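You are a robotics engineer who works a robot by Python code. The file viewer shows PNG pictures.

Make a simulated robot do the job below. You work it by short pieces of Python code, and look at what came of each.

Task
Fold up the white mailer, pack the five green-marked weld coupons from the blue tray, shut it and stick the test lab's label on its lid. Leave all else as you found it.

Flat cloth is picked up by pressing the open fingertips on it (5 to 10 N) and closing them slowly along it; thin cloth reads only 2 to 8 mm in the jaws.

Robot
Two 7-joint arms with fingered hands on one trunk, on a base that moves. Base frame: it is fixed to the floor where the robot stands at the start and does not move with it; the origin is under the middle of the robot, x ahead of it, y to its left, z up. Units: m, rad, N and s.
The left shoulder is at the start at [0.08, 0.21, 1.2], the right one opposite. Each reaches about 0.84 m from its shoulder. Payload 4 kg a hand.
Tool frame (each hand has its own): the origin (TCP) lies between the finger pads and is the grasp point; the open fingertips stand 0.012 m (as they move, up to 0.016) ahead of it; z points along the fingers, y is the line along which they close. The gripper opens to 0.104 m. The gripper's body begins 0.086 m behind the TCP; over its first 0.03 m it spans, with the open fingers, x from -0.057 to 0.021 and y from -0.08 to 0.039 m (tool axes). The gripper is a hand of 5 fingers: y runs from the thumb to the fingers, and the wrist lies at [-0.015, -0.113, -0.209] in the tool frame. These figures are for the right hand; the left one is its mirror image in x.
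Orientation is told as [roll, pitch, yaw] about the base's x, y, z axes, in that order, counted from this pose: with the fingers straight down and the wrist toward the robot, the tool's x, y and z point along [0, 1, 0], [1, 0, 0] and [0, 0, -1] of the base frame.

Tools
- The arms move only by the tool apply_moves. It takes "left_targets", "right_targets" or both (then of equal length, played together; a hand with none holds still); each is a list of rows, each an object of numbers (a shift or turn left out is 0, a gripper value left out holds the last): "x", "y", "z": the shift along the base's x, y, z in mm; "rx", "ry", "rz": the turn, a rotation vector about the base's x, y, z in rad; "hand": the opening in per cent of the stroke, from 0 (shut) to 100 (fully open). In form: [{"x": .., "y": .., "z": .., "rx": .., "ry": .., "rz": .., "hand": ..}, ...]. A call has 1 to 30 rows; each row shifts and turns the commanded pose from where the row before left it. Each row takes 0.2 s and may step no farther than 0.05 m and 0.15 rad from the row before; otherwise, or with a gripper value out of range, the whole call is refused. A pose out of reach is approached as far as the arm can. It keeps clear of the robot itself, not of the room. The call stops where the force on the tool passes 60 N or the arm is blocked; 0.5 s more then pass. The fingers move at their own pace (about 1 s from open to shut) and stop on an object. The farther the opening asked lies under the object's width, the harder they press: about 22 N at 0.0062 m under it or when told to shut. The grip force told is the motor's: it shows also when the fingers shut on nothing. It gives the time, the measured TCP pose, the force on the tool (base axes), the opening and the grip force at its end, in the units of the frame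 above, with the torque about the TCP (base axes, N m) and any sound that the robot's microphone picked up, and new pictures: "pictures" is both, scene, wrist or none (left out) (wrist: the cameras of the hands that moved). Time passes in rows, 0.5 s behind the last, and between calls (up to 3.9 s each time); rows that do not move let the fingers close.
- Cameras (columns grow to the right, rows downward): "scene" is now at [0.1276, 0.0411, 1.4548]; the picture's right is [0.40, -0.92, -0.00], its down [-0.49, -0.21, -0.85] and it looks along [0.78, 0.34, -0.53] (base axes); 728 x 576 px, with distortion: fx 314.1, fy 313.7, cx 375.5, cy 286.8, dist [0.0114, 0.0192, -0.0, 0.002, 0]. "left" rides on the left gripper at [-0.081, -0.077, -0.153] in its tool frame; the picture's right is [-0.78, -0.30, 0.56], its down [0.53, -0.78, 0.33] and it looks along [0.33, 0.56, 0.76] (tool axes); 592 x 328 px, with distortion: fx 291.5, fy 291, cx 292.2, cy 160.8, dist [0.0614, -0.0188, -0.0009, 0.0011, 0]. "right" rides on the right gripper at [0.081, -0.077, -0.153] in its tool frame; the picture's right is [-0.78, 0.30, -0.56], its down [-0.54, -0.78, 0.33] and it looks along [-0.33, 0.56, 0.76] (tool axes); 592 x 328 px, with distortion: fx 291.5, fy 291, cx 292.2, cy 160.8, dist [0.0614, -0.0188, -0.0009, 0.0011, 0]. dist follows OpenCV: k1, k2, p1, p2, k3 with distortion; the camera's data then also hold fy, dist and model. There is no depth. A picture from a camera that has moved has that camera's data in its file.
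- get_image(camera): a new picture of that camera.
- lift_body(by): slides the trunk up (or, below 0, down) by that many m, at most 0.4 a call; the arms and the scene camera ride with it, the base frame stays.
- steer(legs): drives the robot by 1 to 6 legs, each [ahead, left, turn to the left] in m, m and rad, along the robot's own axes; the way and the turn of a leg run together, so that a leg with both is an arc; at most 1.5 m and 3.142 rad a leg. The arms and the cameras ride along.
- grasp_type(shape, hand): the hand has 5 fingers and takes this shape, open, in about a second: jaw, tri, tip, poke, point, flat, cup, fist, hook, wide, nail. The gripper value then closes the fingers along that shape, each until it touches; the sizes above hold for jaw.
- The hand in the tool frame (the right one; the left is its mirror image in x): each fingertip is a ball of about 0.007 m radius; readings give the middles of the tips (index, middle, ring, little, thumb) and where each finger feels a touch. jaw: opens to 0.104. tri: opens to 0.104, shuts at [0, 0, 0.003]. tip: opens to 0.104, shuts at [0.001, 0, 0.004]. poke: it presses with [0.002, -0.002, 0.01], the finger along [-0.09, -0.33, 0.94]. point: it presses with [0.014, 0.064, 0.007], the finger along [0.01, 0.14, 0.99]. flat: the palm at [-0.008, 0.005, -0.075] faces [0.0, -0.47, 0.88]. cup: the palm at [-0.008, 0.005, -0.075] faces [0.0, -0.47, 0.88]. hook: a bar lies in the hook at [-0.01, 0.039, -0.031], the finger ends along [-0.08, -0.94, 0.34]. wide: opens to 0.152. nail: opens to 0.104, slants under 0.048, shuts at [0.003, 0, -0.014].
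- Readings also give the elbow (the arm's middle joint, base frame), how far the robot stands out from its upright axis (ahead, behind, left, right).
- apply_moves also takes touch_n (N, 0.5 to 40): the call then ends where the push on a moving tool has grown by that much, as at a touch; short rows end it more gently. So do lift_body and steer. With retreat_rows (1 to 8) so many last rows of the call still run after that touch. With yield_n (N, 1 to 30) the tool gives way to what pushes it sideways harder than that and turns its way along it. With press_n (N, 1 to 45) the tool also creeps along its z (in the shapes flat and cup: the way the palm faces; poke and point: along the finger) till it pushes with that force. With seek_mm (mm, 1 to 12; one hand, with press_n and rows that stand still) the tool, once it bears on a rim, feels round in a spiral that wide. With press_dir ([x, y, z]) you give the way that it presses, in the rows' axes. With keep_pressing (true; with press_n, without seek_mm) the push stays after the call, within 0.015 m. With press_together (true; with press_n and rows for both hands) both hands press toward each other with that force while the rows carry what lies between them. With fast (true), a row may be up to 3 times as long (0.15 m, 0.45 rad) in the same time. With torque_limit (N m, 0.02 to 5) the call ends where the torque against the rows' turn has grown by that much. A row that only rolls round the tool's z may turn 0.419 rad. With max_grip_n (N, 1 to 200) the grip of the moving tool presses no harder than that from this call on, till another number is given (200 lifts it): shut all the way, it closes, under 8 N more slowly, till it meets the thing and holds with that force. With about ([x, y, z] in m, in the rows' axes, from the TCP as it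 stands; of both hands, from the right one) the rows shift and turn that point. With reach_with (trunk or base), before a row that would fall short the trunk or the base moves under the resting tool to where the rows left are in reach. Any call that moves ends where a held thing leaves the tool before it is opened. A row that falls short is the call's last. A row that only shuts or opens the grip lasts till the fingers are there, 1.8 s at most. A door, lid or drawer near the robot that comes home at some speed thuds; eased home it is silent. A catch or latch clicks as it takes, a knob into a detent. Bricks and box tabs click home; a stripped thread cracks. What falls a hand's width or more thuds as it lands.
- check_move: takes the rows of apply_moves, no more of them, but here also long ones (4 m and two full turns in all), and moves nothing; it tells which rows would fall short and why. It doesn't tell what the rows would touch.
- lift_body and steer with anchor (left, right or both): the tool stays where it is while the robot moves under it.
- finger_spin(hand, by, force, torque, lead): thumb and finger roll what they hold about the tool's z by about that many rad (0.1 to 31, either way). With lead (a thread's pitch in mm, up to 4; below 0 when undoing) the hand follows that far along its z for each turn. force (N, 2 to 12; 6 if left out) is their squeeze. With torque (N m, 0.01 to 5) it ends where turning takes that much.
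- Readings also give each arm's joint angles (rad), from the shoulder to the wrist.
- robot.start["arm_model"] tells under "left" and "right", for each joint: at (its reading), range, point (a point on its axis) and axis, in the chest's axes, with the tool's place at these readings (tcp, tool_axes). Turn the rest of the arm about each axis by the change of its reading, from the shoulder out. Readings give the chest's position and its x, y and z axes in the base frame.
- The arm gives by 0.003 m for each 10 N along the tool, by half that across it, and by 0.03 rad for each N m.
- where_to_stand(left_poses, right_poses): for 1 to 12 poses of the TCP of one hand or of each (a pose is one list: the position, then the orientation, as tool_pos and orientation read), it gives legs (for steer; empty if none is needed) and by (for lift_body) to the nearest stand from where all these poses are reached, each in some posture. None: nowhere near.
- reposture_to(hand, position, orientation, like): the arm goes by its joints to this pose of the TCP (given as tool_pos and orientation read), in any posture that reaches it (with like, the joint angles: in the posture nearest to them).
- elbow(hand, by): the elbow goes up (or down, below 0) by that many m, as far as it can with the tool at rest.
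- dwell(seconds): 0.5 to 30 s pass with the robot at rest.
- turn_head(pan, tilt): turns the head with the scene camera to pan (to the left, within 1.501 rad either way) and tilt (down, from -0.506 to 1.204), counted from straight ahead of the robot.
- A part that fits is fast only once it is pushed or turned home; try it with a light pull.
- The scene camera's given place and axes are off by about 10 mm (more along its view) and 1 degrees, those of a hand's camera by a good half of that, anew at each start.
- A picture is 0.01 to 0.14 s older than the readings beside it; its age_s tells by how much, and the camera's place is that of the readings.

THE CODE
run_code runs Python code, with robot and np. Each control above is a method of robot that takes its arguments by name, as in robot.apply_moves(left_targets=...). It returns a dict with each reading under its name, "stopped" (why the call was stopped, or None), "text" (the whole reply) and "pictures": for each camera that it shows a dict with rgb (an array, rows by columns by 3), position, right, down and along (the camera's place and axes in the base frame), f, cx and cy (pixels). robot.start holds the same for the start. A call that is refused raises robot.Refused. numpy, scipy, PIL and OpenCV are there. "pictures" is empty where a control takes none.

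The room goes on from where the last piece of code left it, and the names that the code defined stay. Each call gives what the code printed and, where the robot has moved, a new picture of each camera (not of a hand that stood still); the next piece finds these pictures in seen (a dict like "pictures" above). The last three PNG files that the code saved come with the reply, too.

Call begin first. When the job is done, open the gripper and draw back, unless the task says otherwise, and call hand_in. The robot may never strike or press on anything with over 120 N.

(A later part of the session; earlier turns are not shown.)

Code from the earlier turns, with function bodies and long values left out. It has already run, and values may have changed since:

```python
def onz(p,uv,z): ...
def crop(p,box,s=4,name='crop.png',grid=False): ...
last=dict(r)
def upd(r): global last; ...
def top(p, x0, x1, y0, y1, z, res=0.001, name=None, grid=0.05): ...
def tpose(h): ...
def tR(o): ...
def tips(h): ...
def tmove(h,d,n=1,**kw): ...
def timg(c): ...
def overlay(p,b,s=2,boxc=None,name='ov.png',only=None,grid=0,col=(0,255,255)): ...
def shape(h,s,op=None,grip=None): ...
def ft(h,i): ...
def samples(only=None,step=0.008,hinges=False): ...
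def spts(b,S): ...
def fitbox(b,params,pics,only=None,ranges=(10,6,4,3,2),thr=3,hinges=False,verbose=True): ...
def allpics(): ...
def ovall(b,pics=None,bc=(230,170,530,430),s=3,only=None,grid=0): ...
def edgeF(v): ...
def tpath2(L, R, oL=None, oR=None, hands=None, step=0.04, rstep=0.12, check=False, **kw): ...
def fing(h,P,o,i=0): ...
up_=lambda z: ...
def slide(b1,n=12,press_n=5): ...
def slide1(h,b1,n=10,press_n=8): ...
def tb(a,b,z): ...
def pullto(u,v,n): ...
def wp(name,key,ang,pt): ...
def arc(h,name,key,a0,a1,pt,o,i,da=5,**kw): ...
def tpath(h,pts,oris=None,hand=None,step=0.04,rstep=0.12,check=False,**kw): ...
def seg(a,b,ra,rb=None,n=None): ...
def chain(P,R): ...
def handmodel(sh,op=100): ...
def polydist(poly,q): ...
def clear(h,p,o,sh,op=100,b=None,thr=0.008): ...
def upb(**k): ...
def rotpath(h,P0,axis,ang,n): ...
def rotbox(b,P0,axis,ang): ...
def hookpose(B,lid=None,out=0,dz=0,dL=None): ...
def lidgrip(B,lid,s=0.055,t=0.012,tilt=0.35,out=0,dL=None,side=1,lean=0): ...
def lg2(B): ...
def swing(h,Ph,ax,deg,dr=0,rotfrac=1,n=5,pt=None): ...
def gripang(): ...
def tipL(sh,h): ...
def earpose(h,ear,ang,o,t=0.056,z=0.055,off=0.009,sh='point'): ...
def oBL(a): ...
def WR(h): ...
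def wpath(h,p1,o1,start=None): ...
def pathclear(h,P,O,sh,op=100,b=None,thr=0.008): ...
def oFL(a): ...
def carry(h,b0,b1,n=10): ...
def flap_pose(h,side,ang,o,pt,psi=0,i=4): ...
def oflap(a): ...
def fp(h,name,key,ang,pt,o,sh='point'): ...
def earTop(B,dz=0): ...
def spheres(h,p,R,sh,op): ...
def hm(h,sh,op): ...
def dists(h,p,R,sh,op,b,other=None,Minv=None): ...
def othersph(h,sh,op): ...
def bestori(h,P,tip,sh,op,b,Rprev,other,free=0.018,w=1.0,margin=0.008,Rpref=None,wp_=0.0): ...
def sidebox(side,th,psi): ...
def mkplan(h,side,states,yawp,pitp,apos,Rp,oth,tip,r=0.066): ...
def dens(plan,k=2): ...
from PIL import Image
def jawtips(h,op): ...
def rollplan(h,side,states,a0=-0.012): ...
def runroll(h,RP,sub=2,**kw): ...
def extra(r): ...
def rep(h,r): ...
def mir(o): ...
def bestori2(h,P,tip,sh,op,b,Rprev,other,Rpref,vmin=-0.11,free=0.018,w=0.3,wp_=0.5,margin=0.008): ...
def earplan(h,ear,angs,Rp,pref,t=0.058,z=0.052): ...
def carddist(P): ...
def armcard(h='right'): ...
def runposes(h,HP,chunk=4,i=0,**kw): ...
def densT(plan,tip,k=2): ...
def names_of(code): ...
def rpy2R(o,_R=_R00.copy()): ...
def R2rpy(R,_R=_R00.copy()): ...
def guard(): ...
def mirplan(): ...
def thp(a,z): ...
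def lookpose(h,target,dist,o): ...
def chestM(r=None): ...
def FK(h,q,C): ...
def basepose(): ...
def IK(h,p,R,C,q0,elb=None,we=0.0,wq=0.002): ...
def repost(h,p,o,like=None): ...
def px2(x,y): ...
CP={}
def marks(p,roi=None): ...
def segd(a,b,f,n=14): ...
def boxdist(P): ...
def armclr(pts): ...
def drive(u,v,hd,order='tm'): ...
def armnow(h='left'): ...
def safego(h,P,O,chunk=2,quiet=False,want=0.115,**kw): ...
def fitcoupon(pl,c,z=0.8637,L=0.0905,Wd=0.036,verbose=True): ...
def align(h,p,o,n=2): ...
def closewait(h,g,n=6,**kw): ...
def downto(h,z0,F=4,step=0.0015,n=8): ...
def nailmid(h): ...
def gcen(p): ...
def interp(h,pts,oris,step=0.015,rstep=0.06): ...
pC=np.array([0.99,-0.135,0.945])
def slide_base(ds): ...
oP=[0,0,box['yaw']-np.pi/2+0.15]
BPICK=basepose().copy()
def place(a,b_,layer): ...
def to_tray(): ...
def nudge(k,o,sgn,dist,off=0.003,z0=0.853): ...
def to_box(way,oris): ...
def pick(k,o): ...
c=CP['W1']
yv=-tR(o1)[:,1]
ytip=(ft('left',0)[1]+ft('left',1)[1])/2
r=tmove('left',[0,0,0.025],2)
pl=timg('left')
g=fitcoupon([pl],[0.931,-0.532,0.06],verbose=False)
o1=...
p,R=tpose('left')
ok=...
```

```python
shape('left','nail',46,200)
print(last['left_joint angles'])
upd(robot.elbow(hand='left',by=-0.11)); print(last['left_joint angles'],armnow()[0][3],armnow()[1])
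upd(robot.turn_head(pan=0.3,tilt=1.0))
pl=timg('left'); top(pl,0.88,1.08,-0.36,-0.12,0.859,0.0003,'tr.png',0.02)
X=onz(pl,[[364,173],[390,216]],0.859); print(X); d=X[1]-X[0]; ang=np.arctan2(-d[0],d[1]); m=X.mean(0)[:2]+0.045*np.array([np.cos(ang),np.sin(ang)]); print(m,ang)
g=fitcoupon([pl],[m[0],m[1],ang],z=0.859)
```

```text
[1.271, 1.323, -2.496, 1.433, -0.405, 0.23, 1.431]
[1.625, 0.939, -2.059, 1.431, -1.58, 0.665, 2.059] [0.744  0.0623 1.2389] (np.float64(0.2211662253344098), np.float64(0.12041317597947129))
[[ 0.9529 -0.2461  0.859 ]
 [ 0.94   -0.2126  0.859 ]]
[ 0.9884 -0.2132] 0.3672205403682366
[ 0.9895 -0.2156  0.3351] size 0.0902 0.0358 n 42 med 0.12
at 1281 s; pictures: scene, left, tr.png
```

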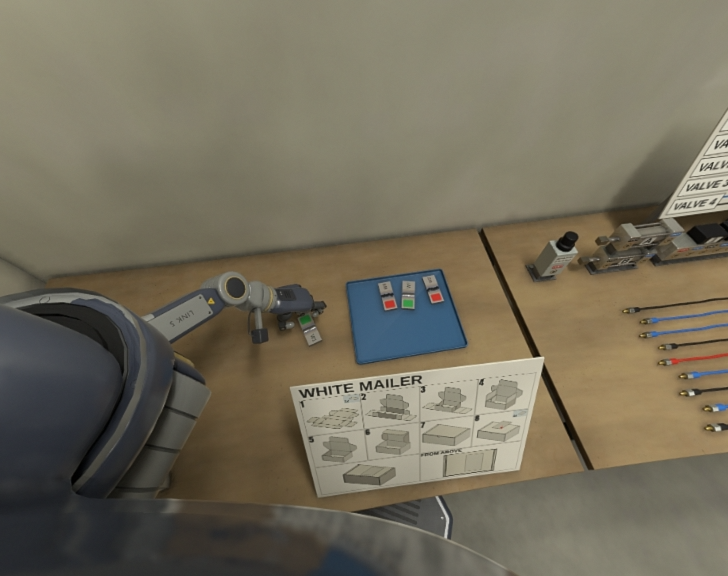

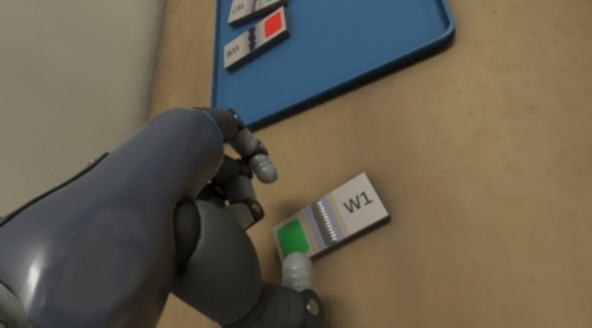

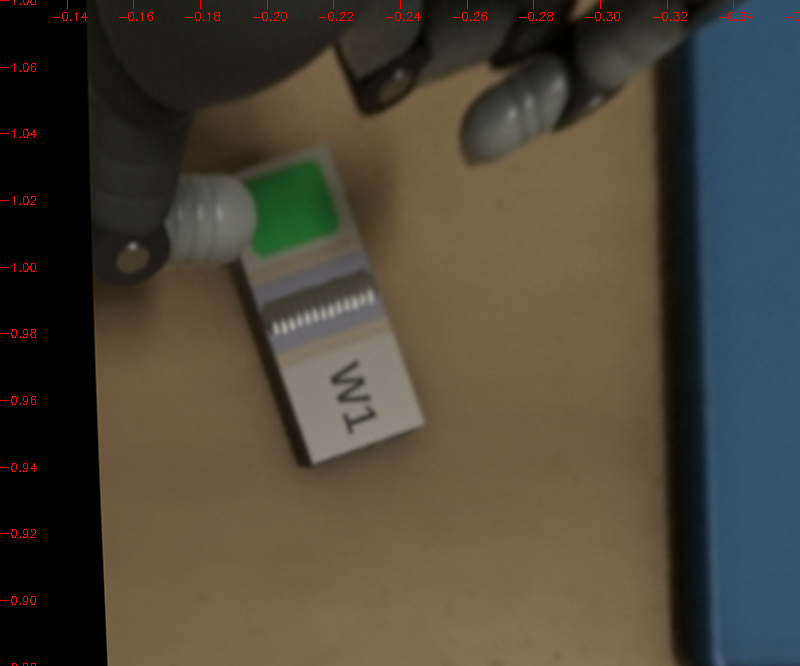

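```python
CP['W1']=g
def pick(k,o,dz=0.0,g=11):
    c=CP[k]; R=tR(o)
    align('left',np.array([c[0],c[1],0.866+dz]),o); print(tips('left')[[0,4]],c,armnow()[1])
    r=downto('left',0.849+dz,4.0,0.0012); print(tips('left')[[0,4]],armnow()[1])
    r=upd(robot.apply_moves(left_targets=[{'hand':0}]+[{}]*5,max_grip_n=g,press_n=5)); rep('left',r); print(r.get('left_touch'))
    r=upd(robot.apply_moves(left_targets=[{}]*3))
    if r['left_width']<0.029: print('narrow'); return False
    r=tmove('left',[0,0,0.016],3); r=upd(robot.dwell(seconds=1)); rep('left',r); print(r['left_mean force'],r.get('left_touch'),armnow()[1])
    crop(timg('left'),(220,120,420,320),4,'c.png')
    return r['left_width']>0.0285 and r['left_mean force'][2]<-1.8
o1=[0,0,g[2]-np.pi/2]
ok=pick('W1',o1,-0.0035)
def onrim(u,v):
    oq=[0,0,-1.55]; p,R=tpose('left')
    P,O=interp('left',[[p[0],p[1],0.865],[u,v,0.865]],[R,oq],step=0.01,rstep=0.04)
    if not safego('left',P,O,chunk=10,quiet=True): return False
    rep('left',last)
    tmove('left',[0,0,0.858-tpose('left')[0][2]],2)
    for i in range(8):
        r=tmove('left',[0,0,-0.0015],1); r=upd(robot.apply_moves(left_targets=[{}]*3)); fz=r['left_mean force'][2]; print(round(tpose('left')[0][2],4),fz)
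        if fz>-0.3: break
    r=upd(robot.apply_moves(left_targets=[{'hand':48}]+[{}]*2)); r=tmove('left',[0,0,0.035],3); return True
if ok: ok=onrim(0.908,-0.42)
pl=timg('left'); crop(pl,(220,100,440,320),4,'c2.png')
```

```text
[[ 0.9989 -0.2459  0.8767]
 [ 0.9776 -0.1864  0.8778]] [ 0.9895 -0.2156  0.3351] (np.float64(0.21208487666143558), np.float64(0.1211626909789125))
down [ 0.9902 -0.2159  0.8437] 6.4 [[-0.0037, 0.0275, -0.0064], None, None, None, [0.0023, -0.0271, -0.0064]]
[[ 1.0001 -0.2459  0.8576]
 [ 0.9795 -0.1852  0.8581]] (np.float64(0.2093183972950535), np.float64(0.1161627420265162))
left w 0.0316 g 10.9 F [0.1 1.  8.1] p [ 0.9913 -0.2153  0.8425] tips [ 0.999  -0.2089  0.8975  0.9826 -0.1921  0.8575]  
[[-0.0014, 0.0174, -0.0098], None, None, None, [-0.0004, -0.0194, -0.0095]]
left w 0.0298 g 11.2 F [ 0.7 -0.5 -2. ] p [ 0.9888 -0.216   0.8534] tips [ 0.9971 -0.2114  0.9116  0.9801 -0.1932  0.8665]  
[0.26, -0.18, -2.22] [[0.0002, 0.0173, -0.011], None, None, None, [-0.0001, -0.0198, -0.012]] (np.float64(0.21155597832108847), np.float64(0.12120411006075783))
p [ 0.9073 -0.419   0.8616] F [ 0.1 -0.4 -2.1] elb [ 0.82 -0.04  1.18] clr 0.119 0.165 
left w 0.0298 g 11.0 F [ 0.1 -0.4 -2.1] p [ 0.9073 -0.419   0.8616] tips [ 0.9165 -0.4174  0.9198  0.906  -0.3947  0.8748]  
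0.858 -2.08
0.8552 -2.13
0.855 -1.61
0.8529 -1.11
0.8527 -1.09
0.8517 2.07
at 1311 s; pictures: scene, left, c.png, c2.png
```

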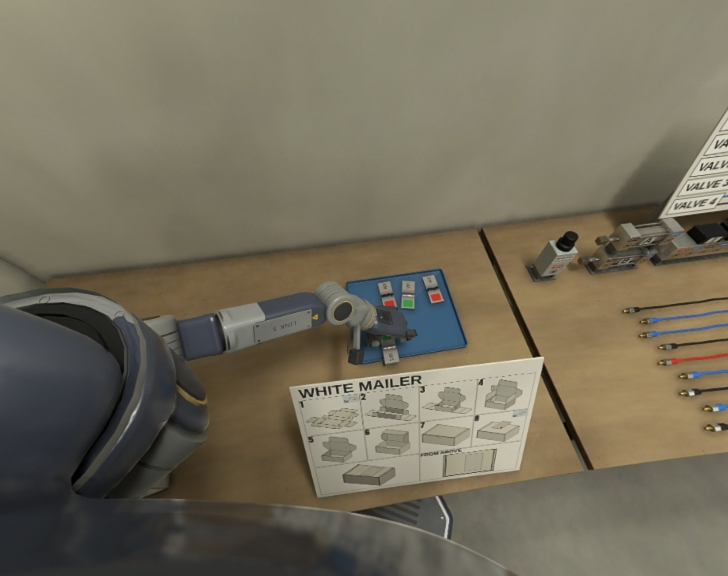

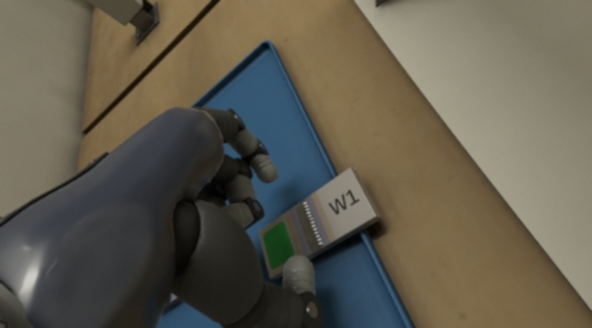

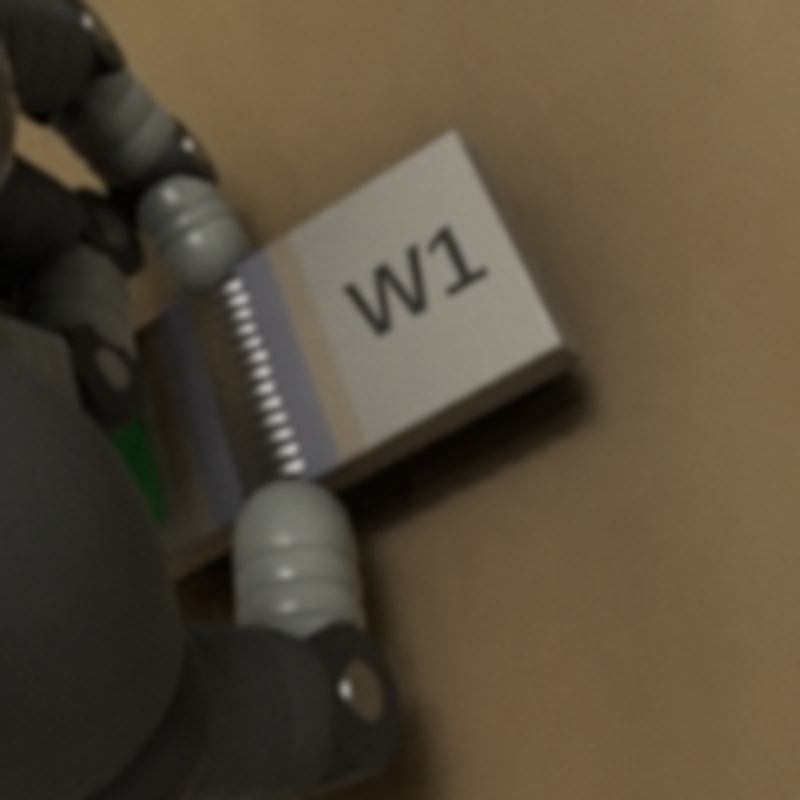

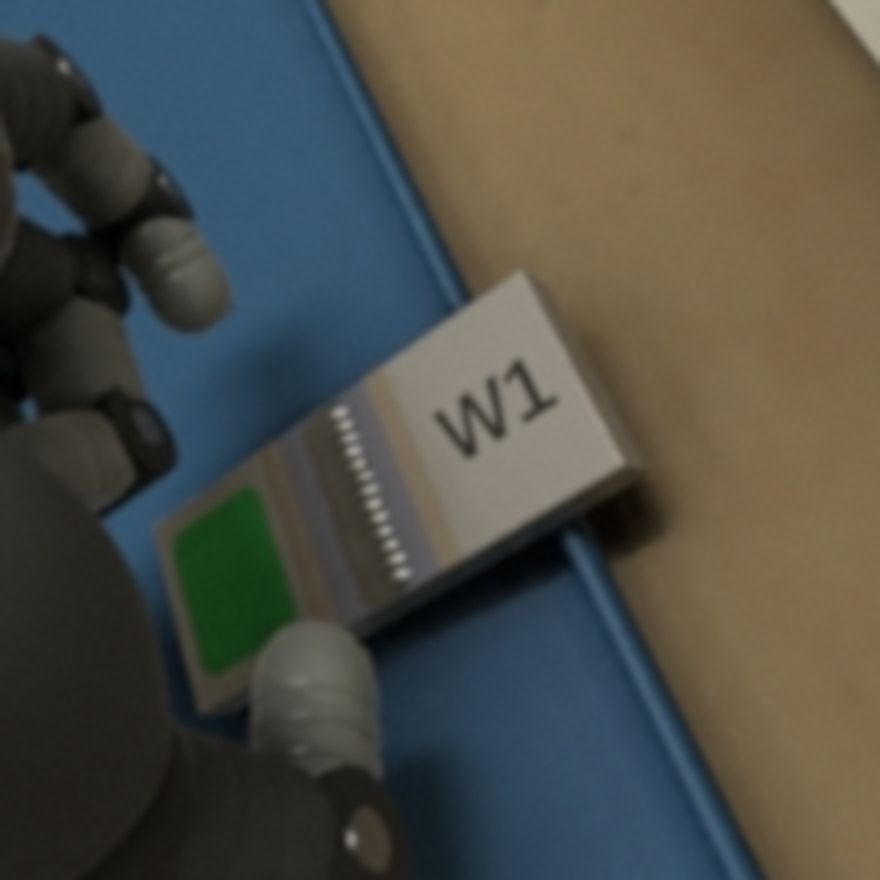

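```python
def deep(c0):
    shape('left','tri',50,200)
    pl=timg('left'); c=fitcoupon([pl],c0,z=0.8675,verbose=False); c=fitcoupon([pl],c,z=0.8675)
    o=[0,0,c[2]-np.pi/2]
    align('left',np.array([c[0],c[1],0.884]),o); print(tpose('left')[0],armnow()[1])
    r=downto('left',0.868,1.0,0.001,n=4); print(tips('left')[[0,1,4]])
    r=closewait('left',16); r=upd(robot.apply_moves(left_targets=[{}]*3)); rep('left',r); print(r.get('left_touch'))
    r=tmove('left',[0,0,0.018],3); r=upd(robot.dwell(seconds=2)); rep('left',r); print(r['left_mean force'],r.get('left_touch'))
    p1=timg('left')
    r=upd(robot.apply_moves(left_targets=[{'z':20},{'z':-20},{'z':20},{'z':-20},{},{'y':15},{'y':-15},{'x':15},{'x':-15},{},{}])); r=upd(robot.dwell(seconds=8)); rep('left',r); print(r['left_mean force'],r.get('left_touch'))
    p2=timg('left')
    Image.fromarray(np.hstack([overlay(p,None,4,(220,120,420,320),None) for p in (p1,p2)])).save('c.png')
deep([0.907,-0.419,0.02])
```

```text
[ 0.9068 -0.4179  0.0729] size 0.0905 0.0364 n 46 med 0.14
[ 0.9062 -0.4171  0.8837] (np.float64(0.11351861984671116), np.float64(0.15977327405411398))
down [ 0.9059 -0.417   0.8671] -0.34 [None, [0.0109, 0.0326, 0.0117], None, None, None]
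[[ 0.8992 -0.4508  0.8633]
 [ 0.9178 -0.4488  0.8631]
 [ 0.9038 -0.3828  0.8644]]
left w 0.0299 g 15.8 F [ 0.2 -1.6  3.2] p [ 0.9057 -0.4165  0.8666] tips [ 0.9164 -0.4382  0.8624  0.9041 -0.3918  0.8631]  
[[-0.0083, 0.0175, 0.0059], [0.009, 0.0167, 0.0042], None, None, [0.0008, -0.0198, 0.0039]]
left w 0.0289 g 16.2 F [ 0.2  0.4 -1. ] p [ 0.906  -0.4168  0.8822] tips [ 0.9167 -0.4385  0.878   0.9045 -0.3921  0.8788]  
[-0.04, -0.05, -2.04] [[-0.0091, 0.0153, 0.0046], [0.0093, 0.0167, 0.004], None, None, [-0.0007, -0.0187, 0.0029]]
left w 0.0285 g 16.3 F [ 0.4 -0.5 -2.2] p [ 0.9065 -0.4152  0.8839] tips [ 0.9172 -0.4369  0.8797  0.9049 -0.3905  0.8805]  
[-0.06, 0.01, -2.28] [[-0.0092, 0.0162, 0.0047], [0.009, 0.0161, 0.004], None, None, [0.0, -0.019, 0.0031]]
at 1337 s; pictures: scene, left, c.png
```

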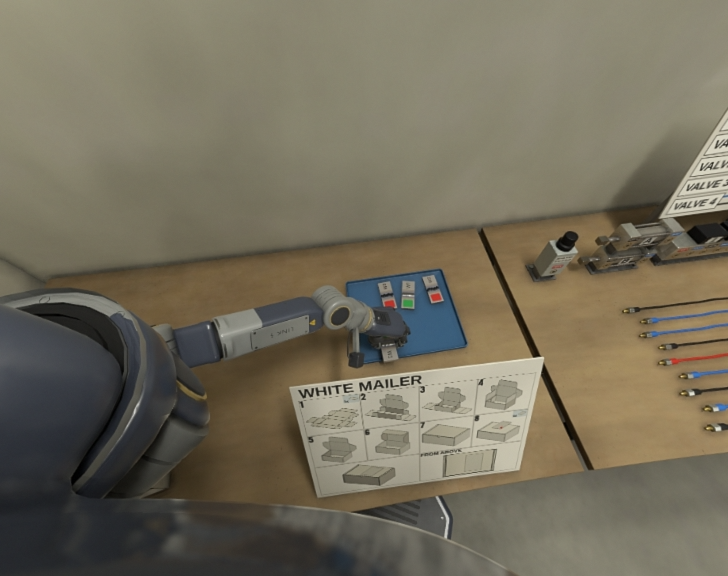

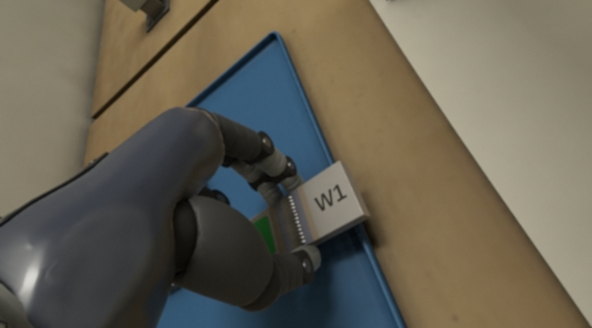

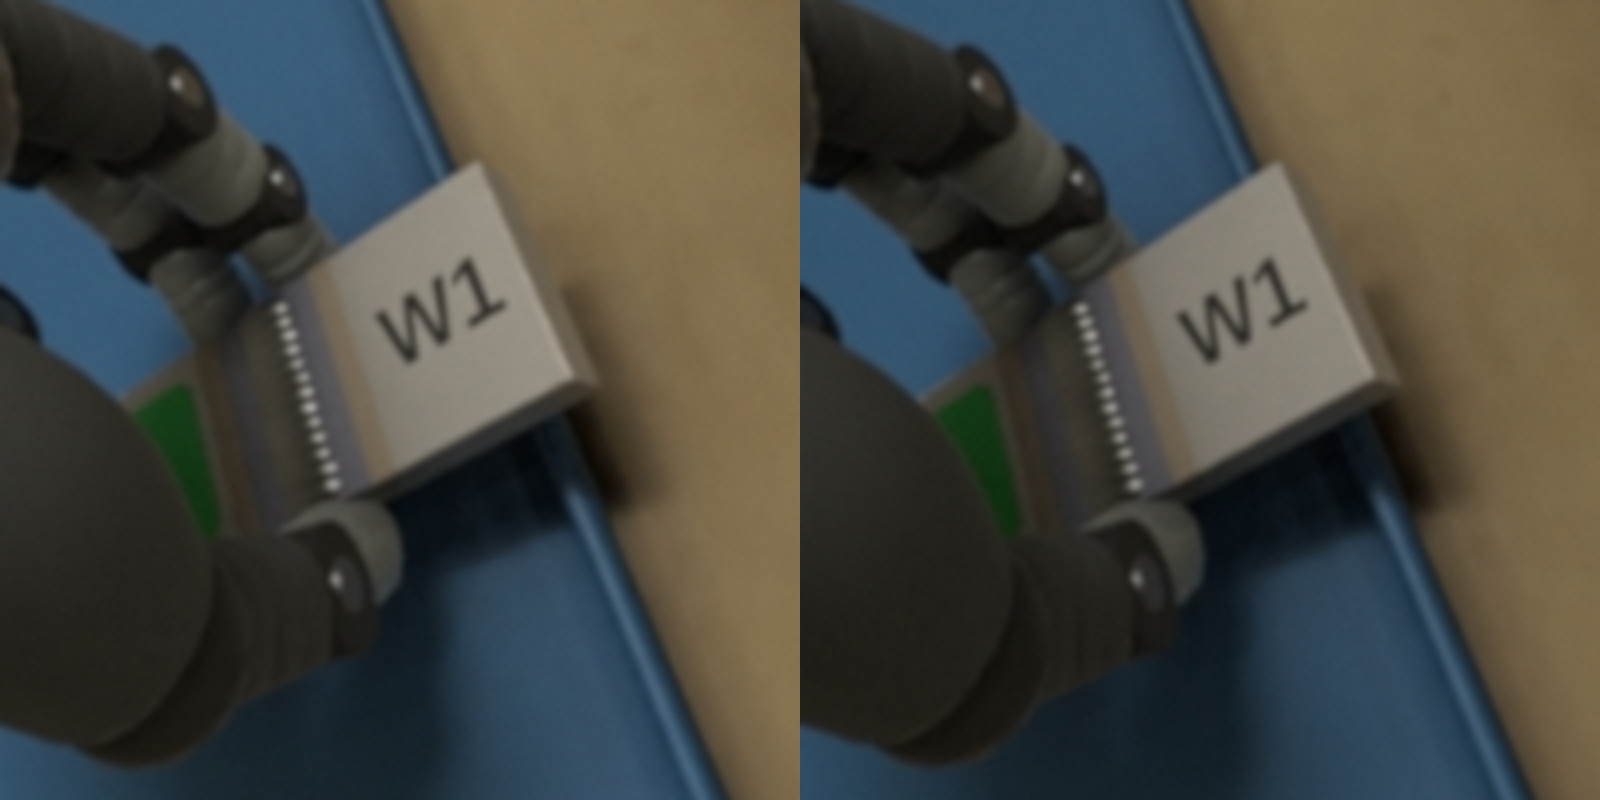

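```python
oT=[0.11,0,oP[2]]; pT=np.array([0.99,-0.135,0.965])
def to_box2(way,oris):
    P,O=interp('left',way+[[0.99,-0.2,0.91],pT],oris+[oT,oT])
    if not safego('left',P,O,chunk=8,quiet=True): return False
    rep('left',last); print(last.get('left_touch'))
    r=slide_base([(0.724-tpose('left')[0][0],0)])
    if r['stopped'] or armnow()[0][3][1]>0.13 or r['left_width']<0.027: print('check',armnow()); return False
    r=slide_base([(0.724-tpose('left')[0][0],0.30)]); rep('left',r); print(armnow()[0][3],armnow()[1])
    return not r['stopped'] and r['left_width']>0.027
def place2(a,b_,layer):
    h='left'; z0=0.862+0.009*layer
    p=tb(a,b_,0); p1=p.copy(); p1[2]=0.965; p2=p.copy(); p2[2]=z0+0.008
    P,O=interp(h,[p1,p2],[oT,oT])
    if not safego(h,P,O,chunk=6,quiet=True): return False
    for i in range(9):
        r=tmove(h,[0,0,-0.002],1); r=upd(robot.apply_moves(left_targets=[{}]*3)); fz=r['left_mean force'][2]
        if fz>-0.8: break
    print('set down',tpose(h)[0],fz,r['left_width'])
    r=upd(robot.apply_moves(left_targets=[{'hand':46}]+[{}]*2)); rep(h,r)
    P,O=interp(h,[p1],[oP],step=0.02); ok=safego(h,P,O,chunk=6,quiet=True); rep(h,last)
    return ok
p,R=tpose('left')
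ok=to_box2([[0.94,-0.39,0.89]],[[0.11,0,-1.4]])
if ok: ok=place2(-0.003,-0.035,1)
upd(robot.turn_head(pan=0.75,tilt=0.95)); print(ok)
```

```text
p [ 0.9912 -0.1351  0.966 ] F [ 0.6 -0.1 -1.3] elb [0.7  0.11 1.3 ] clr 0.269 0.123 
left w 0.0284 g 16.7 F [ 0.6 -0.1 -1.3] p [ 0.9912 -0.1351  0.966 ] tips [ 1.0073 -0.1529  0.9636  0.9821 -0.1125  0.9628]  
[[-0.0086, 0.0166, 0.0041], [0.0091, 0.0164, 0.0041], None, None, [-0.0002, -0.0185, 0.0032]]
base [ 0.2418 -0.3334 -0.441 ]  
base [ 0.2315 -0.0287 -0.434 ]  
left w 0.0284 g 16.0 F [ 0.1  0.2 -2.9] p [0.7184 0.1711 0.9648] tips [0.7347 0.1535 0.9624 0.7101 0.1931 0.9618]  
[0.4293 0.4059 1.3015] (np.float64(0.5108887650539745), np.float64(0.12955851281080813))
p [0.7352 0.1727 0.8777] F [-0.1  0.2 -1.7] elb [0.45 0.37 1.24] clr 0.504 0.109 
set down [0.7355 0.172  0.8688] 1.08 0.0292
left w 0.0479 g 0.0 F [ 0.1 -0.1 -0.5] p [0.7344 0.1711 0.8678] tips [0.7525 0.1448 0.866  0.7248 0.2011 0.8652]  
p [0.7343 0.1709 0.9642] F [-0.7 -0.6 -0.1] elb [0.46 0.4  1.3 ] clr 0.513 0.09 
left w 0.0479 g 0.0 F [-0.7 -0.6 -0.1] p [0.7343 0.1709 0.9642] tips [0.7524 0.1447 0.9614 0.7242 0.2007 0.9616]  
True
at 1364 s; pictures: scene, right, left
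```

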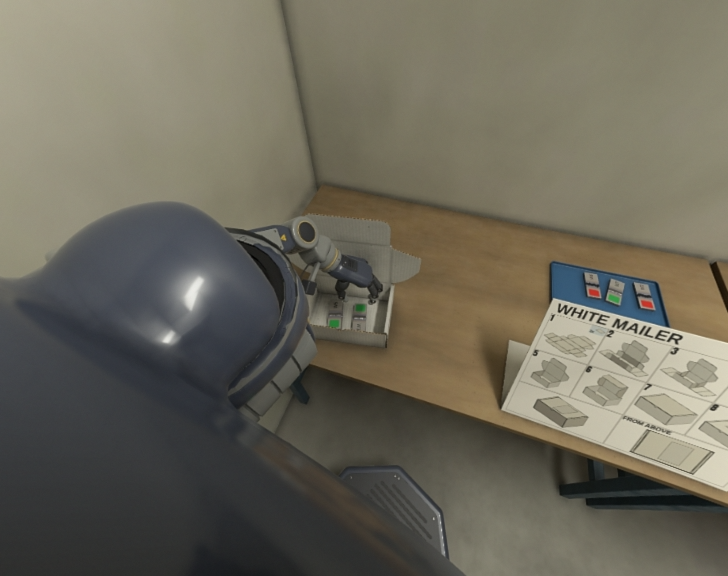

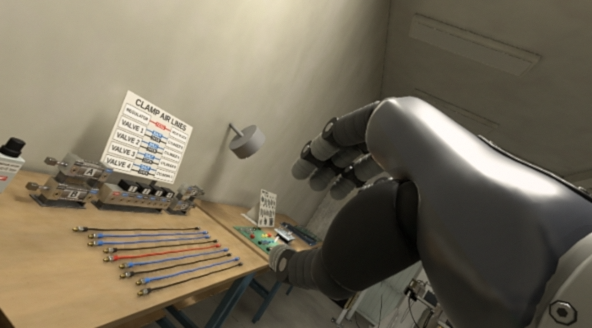

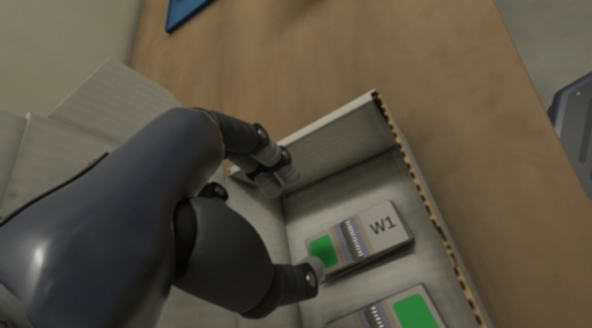

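```python
def to_tray(z=0.968):
    bp_=basepose(); d=BPICK[:2]-bp_[:2]
    tgt=np.array([pC[0]-d[0],pC[1]-d[1],z])
    P,O=interp('left',[tgt],[oP],step=0.03); safego('left',P,O,chunk=6,quiet=True)
    r=slide_base([(0,d[1])])
    if r['stopped']: return False
    d=BPICK[:2]-basepose()[:2]; r=slide_base([tuple(d)]); print(tpose('left')[0],armnow()[1])
    return not r['stopped']
to_tray(); upd(robot.turn_head(pan=0.1,tilt=1.0))
ps=timg('scene')
for k in ('W7','W6','W2'): print(k,CP[k]); g=fitcoupon([ps],CP[k],z=0.8625)
shape('left','tri',44,200)
o7=[0,0,CP['W7'][2]-np.pi/2]; p7=np.array([CP['W7'][0],CP['W7'][1],0.905])
P,O=interp('left',[[1.0,-0.36,0.94],p7],[[0,0,-1.5],o7],step=0.03,rstep=0.1)
print(tpath('left',P+[p7-up_(0.04)],O+[O[-1]],check=True)[:300])
```

```text
p [0.7188 0.1655 0.968 ] F [-0.1 -0.3  0.1] elb [0.45 0.4  1.3 ] clr 0.511 0.105 
base [ 0.231  -0.3361 -0.427 ]  
base [ 0.4975 -0.3299 -0.426 ]  
[ 0.9823 -0.1274  0.9671] (np.float64(0.2864888898110293), np.float64(0.11939751194155862))
W7 [ 1.0516 -0.4957 -0.2189]
[ 1.0537 -0.4972 -0.2271] size 0.0905 0.0363 n 35 med 0.38
W6 [ 1.0566 -0.437   0.0619]
[ 1.0588 -0.4384  0.067 ] size 0.0904 0.0358 n 47 med 0.32
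W2 [ 1.0611 -0.5678  0.0706]
[ 1.0623 -0.5698  0.0702] size 0.0905 0.0358 n 50 med 0.24
every row is in reach
left fingertips at the last pose, as now bent (base frame): [[0.946, -0.675, 0.86], [0.962, -0.682, 0.86], [0.991, -0.653, 0.919], [1.003, -0.657, 0.926], [0.977, -0.622, 0.861]]
at 1372 s; pictures: scene, right, left
```

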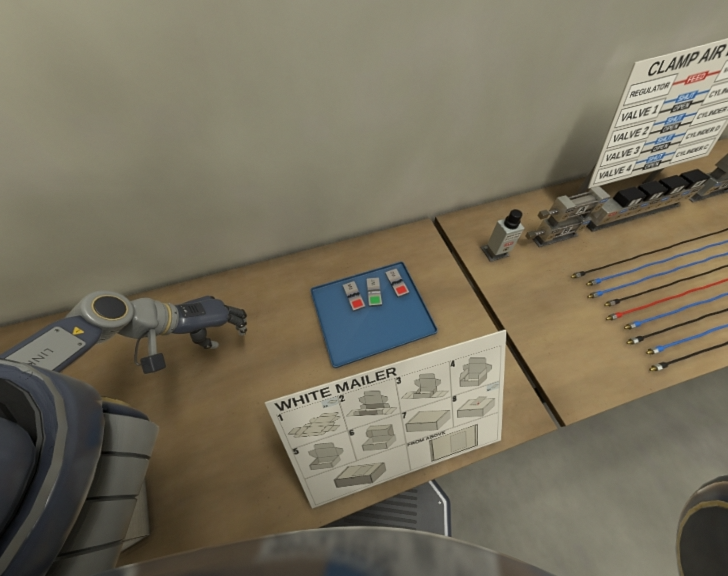

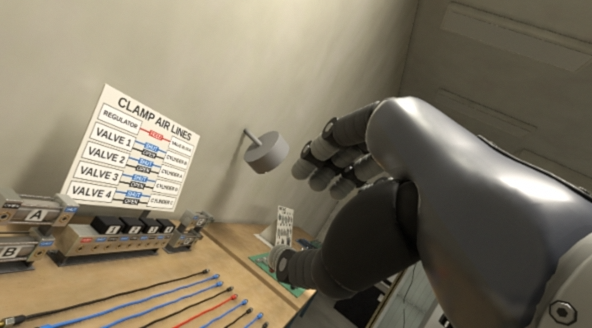

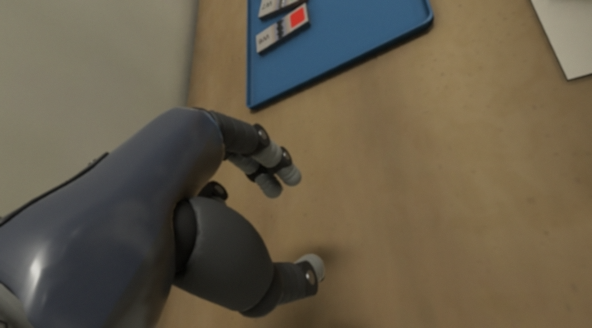

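```python
ok=safego('left',P,O,chunk=3,quiet=True)
pl=timg('left'); CP['W7']=c=fitcoupon([pl],[1.0525,-0.4965,-0.222],z=0.8625); fitcoupon([pl],CP['W6'],z=0.8625)
o7=[0,0,c[2]-np.pi/2]; yv=tR(o7)[:,1]
align('left',np.array([c[0],c[1],0.884])+yv*0.003,o7); print(tips('left')[[0,1,4]],armnow()[1],last['left_joint angles'])
r=downto('left',0.868,1.0,0.001,n=4); print(tips('left')[[0,1,4]])
if tpose('left')[0][2]<0.869:
    r=closewait('left',7); rep('left',r); print(r.get('left_touch'))
    P,O=interp('left',[[c[0]-0.05,c[1]-0.012,0.8675],[0.945,-0.51,0.8675]],[o7,[0,0,-1.57]],step=0.008)
    ok=safego('left',P,O,chunk=4); rep('left',last)
    r=upd(robot.apply_moves(left_targets=[{'hand':48}]+[{}]*2)); r=tmove('left',[0,0,0.025],2)
shape('left','nail',46,200)
pl=timg('left'); top(pl,0.86,1.12,-0.65,-0.35,0.8625,0.0004,'tr.png',0.05)
```

```text
p [ 1.0525 -0.4964  0.9052] F [-0.1 -0.4  0.9] elb [ 0.91 -0.19  1.25] clr 0.193 0.313 
[ 1.052  -0.4976 -0.2177] size 0.0896 0.0359 n 55 med 0.06
[ 1.0575 -0.4389  0.066 ] size 0.0904 0.0358 n 49 med 0.08
[[ 1.0373 -0.5289  0.8775]
 [ 1.0536 -0.5322  0.8775]
 [ 1.0586 -0.472   0.8793]] (np.float64(0.1804576457655531), np.float64(0.3226907182576494)) [0.197, 0.969, -1.518, 0.414, -1.121, 0.862, 1.609]
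down [ 1.0498 -0.4987  0.8674] 1.81 [None, None, None, None, [-0.0037, -0.0348, 0.0123]]
[[ 1.035  -0.5263  0.8644]
 [ 1.0512 -0.5291  0.8632]
 [ 1.0562 -0.4689  0.8648]]
left w 0.0314 g 7.2 F [-0.6 -0.2  0.9] p [ 1.0507 -0.4992  0.8663] tips [ 1.0538 -0.5215  0.8626  1.0565 -0.4731  0.8633]  
[[-0.0087, 0.0159, 0.0049], [0.0084, 0.0155, 0.0041], None, None, [0.0, -0.0221, 0.0037]]
p [ 1.0236 -0.5063  0.865 ] F [0.3 0.2 0.2] elb [ 0.89 -0.2   1.23] clr 0.171 0.307 
p [ 0.9939 -0.508   0.8689] F [-0.1  0.1 -1.9] elb [ 0.89 -0.17  1.23] clr 0.175 0.287 
p [ 0.9688 -0.5115  0.867 ] F [ 0.4  1.3 -2.6] elb [ 0.9  -0.15  1.23] clr 0.175 0.277 
p [ 0.9436 -0.5104  0.8684] F [ 0.4 -0.7 -0.7] elb [ 0.9  -0.15  1.24] clr 0.173 0.278 
left w 0.0299 g 6.9 F [ 0.4 -0.7 -0.7] p [ 0.9436 -0.5104  0.8684] tips [ 0.952  -0.5295  0.8642  0.944  -0.4829  0.8656]
at 1397 s; pictures: scene, left, tr.png
```

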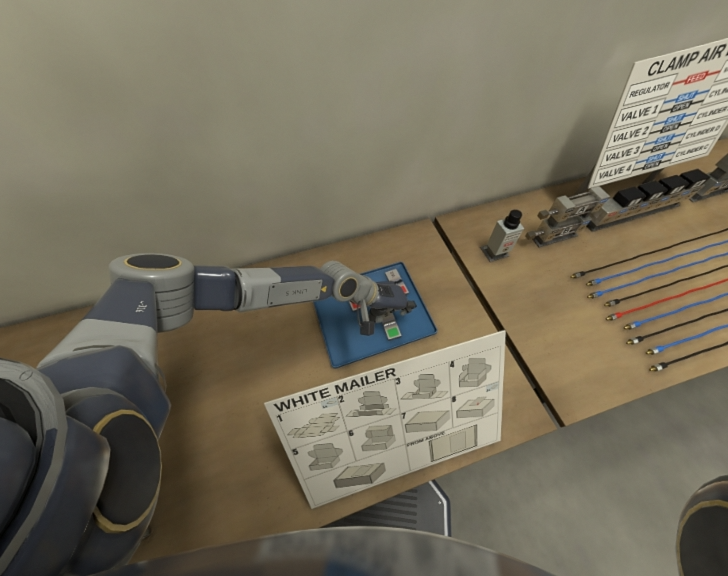

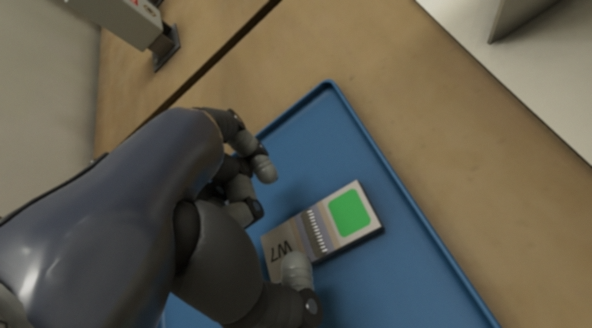

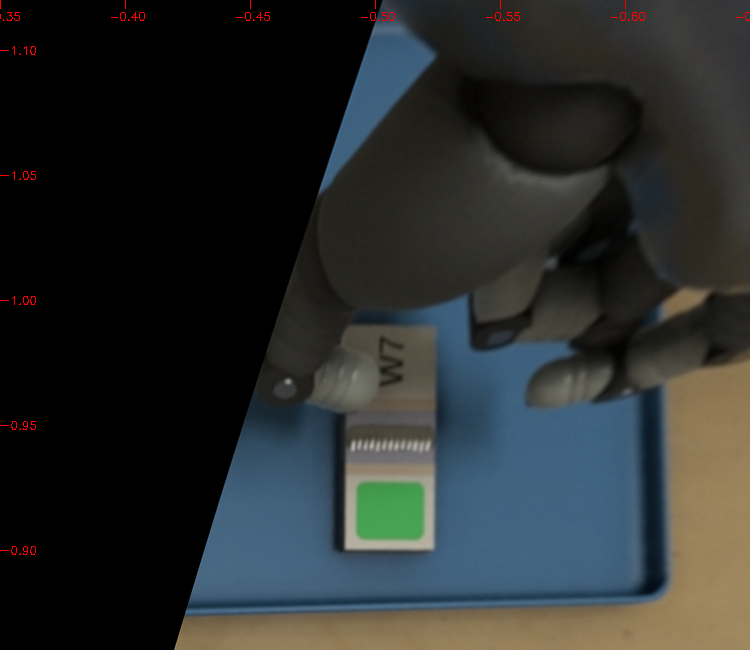

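```python
CP['W7']=fitcoupon([pl],[0.945,-0.506,0.0],z=0.8625)
ok=pick('W7',[0,0,CP['W7'][2]-np.pi/2])
if ok: ok=onrim(0.909,-0.48)
if ok: deep([0.908,-0.48,0.03])
```

```text
[ 0.9451 -0.5059 -0.0081] size 0.0899 0.036 n 67 med 0.04
[[ 0.9428 -0.5369  0.8802]
 [ 0.9438 -0.4761  0.8803]] [ 0.9451 -0.5059 -0.0081] (np.float64(0.17091677377190895), np.float64(0.27381516983948073))
down [ 0.9454 -0.5065  0.8472] 4.04 [[-0.0041, 0.0279, -0.0058], None, None, None, [0.0026, -0.0265, -0.0062]]
[[ 0.9435 -0.5374  0.8611]
 [ 0.9444 -0.4744  0.8611]] (np.float64(0.1599582052512321), np.float64(0.26923175096332785))
left w 0.0313 g 10.8 F [-0.8 -0.3  5.4] p [ 0.9469 -0.5052  0.8469] tips [ 0.9558 -0.5016  0.9019  0.9452 -0.4808  0.8628]  
[[-0.0008, 0.0172, -0.0099], None, None, None, [-0.0002, -0.0189, -0.0107]]
left w 0.0304 g 10.9 F [ 0.1  0.3 -2.5] p [ 0.9458 -0.5043  0.8592] tips [ 0.9554 -0.5022  0.9169  0.9436 -0.4802  0.8732]  
[-0.18, 0.03, -1.82] [[-0.0007, 0.0162, -0.0106], None, None, None, [-0.0007, -0.0191, -0.0122]] (np.float64(0.1680507311143592), np.float64(0.272316548830031))
p [ 0.9092 -0.482   0.8682] F [ 0.   0.4 -2.4] elb [ 0.9  -0.11  1.24] clr 0.15 0.256 
left w 0.0304 g 11.0 F [ 0.   0.4 -2.4] p [ 0.9092 -0.482   0.8682] tips [ 0.9187 -0.4795  0.9259  0.9062 -0.4579  0.8822]  
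0.8536 -1.47
0.8527 -1.18
0.8526 0.86
[ 0.9105 -0.4806  0.0786] size 0.0905 0.0364 n 48 med 0.14
[ 0.91   -0.4832  0.8827] (np.float64(0.12183979782415551), np.float64(0.200904765969214))
down [ 0.9108 -0.4821  0.8656] 0.79 [[-0.0135, 0.0339, 0.0116], None, None, None, [-0.0042, -0.0375, 0.0127]]
[[ 0.9044 -0.5163  0.8615]
 [ 0.9222 -0.515   0.861 ]
 [ 0.9074 -0.4489  0.8629]]
left w 0.0312 g 16.0 F [2.  1.2 3.5] p [ 0.9107 -0.4819  0.8657] tips [ 0.9218 -0.5056  0.8628  0.9088 -0.4592  0.8629]  
[[-0.0093, 0.0187, 0.005], [0.0087, 0.0187, 0.0027], None, None, [-0.0005, -0.019, 0.004]]
left w 0.0312 g 15.7 F [-0.  -0.6 -1.7] p [ 0.9118 -0.4818  0.8826] tips [ 0.9229 -0.5054  0.8797  0.9099 -0.459   0.8798]  
[0.02, -0.17, -2.09] [[-0.0081, 0.0168, 0.0042], [0.0083, 0.0191, 0.0029], None, None, [0.0002, -0.0177, 0.0035]]
left w 0.0311 g 16.5 F [ 0.6  0.1 -2.7] p [ 0.9104 -0.4832  0.8849] tips [ 0.9207 -0.5049  0.8816  0.9079 -0.4601  0.8816]  
[-0.16, -0.06, -2.28] [[-0.0082, 0.0184, 0.0037], [0.0098, 0.0188, 0.0029], None, None, [0.0, -0.0183, 0.0034]]
at 1444 s; pictures: scene, left, c.png
```

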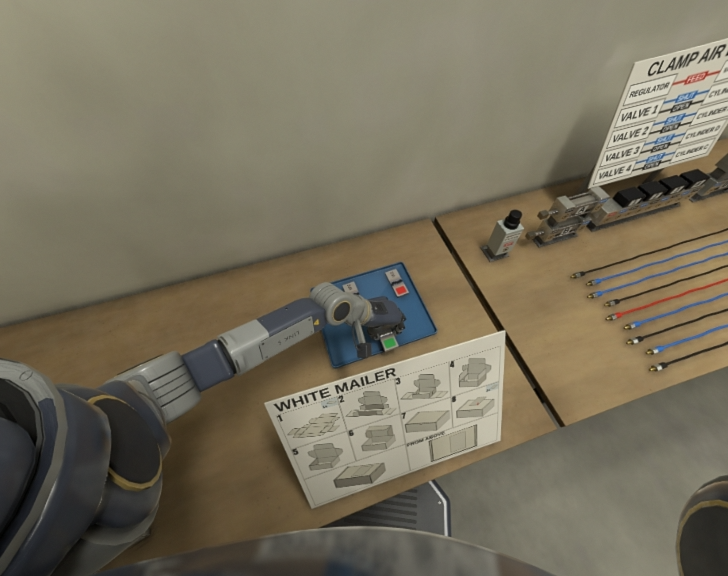

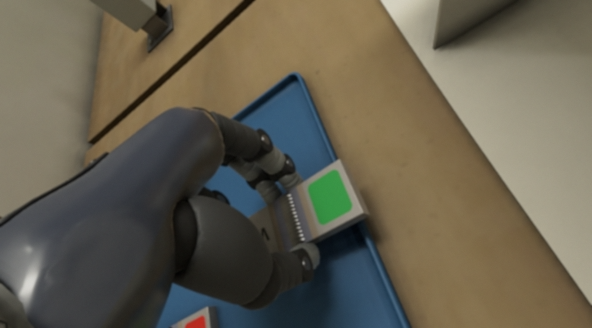

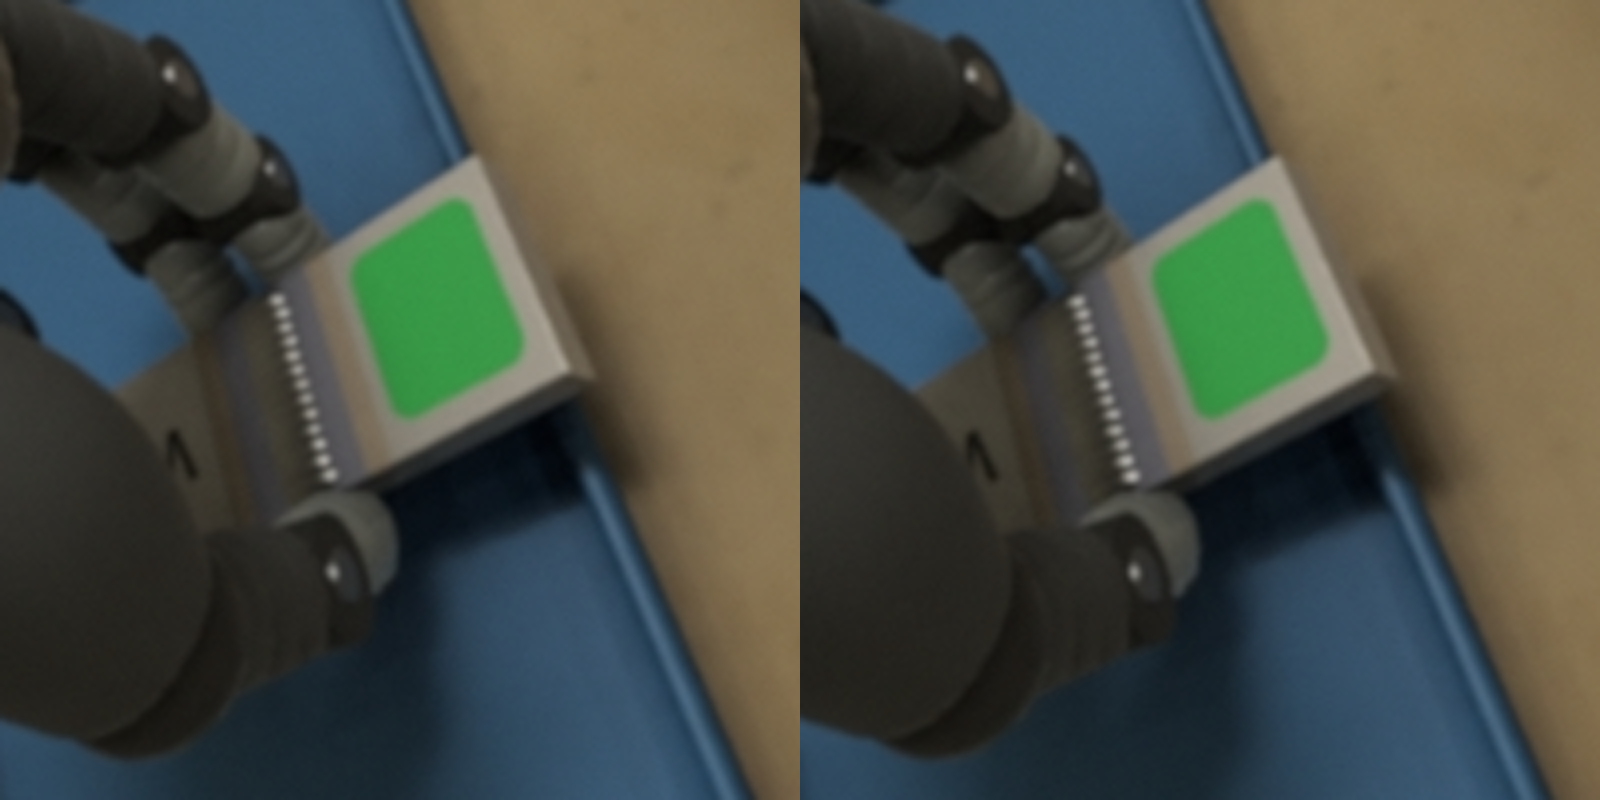

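```python
P,O=interp('left',[[0.94,-0.44,0.89],[0.98,-0.25,0.90]],[[0.11,0,-1.4],oT]); ok=safego('left',P,O,chunk=4,quiet=True)
ps=timg('scene'); top(ps,0.8,1.2,-0.68,-0.28,0.8625,0.0006,'tr.png',0.05)
for k in ('W6','W2'): fitcoupon([ps],CP[k],z=0.8625)
if ok: ok=to_box2([],[])
if ok: ok=place2(-0.003,0.035,2)
upd(robot.turn_head(pan=0.75,tilt=0.95)); print(ok)
```

```text
elbow up 0.084 -> 0.111
  elbow up 0.107 -> 0.127
p [ 0.9807 -0.2501  0.8993] F [ 0.3  0.1 -2. ] elb [0.75 0.06 1.24] clr 0.181 0.127 
[ 1.0587 -0.4382  0.0666] size 0.0904 0.0357 n 47 med 0.33
[ 1.0625 -0.5699  0.074 ] size 0.0905 0.0358 n 49 med 0.23
p [ 0.9891 -0.1359  0.9612] F [ 0.2 -0.2 -2.9] elb [0.7  0.1  1.29] clr 0.267 0.119 
left w 0.0312 g 16.0 F [ 0.2 -0.2 -2.9] p [ 0.9891 -0.1359  0.9612] tips [ 1.006  -0.1545  0.9595  0.9817 -0.1147  0.9594]  
[[-0.0076, 0.0164, 0.0034], [0.0086, 0.0183, 0.0027], None, None, [-0.0003, -0.0184, 0.0031]]
base [ 0.2284 -0.3312 -0.428 ]  
base [ 0.2327 -0.0355 -0.425 ]  
left w 0.0312 g 15.8 F [-0.5  0.7 -2.1] p [0.7233 0.1567 0.9612] tips [0.7402 0.1381 0.9596 0.7159 0.1779 0.9593]  
[0.4326 0.3963 1.285 ] (np.float64(0.49653341146383434), np.float64(0.12401266100132922))
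p [0.7192 0.2391 0.8887] F [-0.5  0.1 -2.5] elb [0.42 0.38 1.26] clr 0.573 0.121 
set down [0.7204 0.2399 0.8772] 3.26 0.032
left w 0.0476 g 0.1 F [-0.6 -0.1  0.5] p [0.7207 0.2394 0.8776] tips [0.7389 0.2127 0.8739 0.7111 0.2707 0.8752]  
p [0.722  0.2387 0.9641] F [0.5 0.1 0.3] elb [0.44 0.4  1.31] clr 0.581 0.105 
left w 0.0476 g 0.0 F [0.5 0.1 0.3] p [0.722  0.2387 0.9641] tips [0.7397 0.2119 0.9596 0.7121 0.2699 0.9616]  
True
at 1476 s; pictures: scene, right, left, tr.png
```

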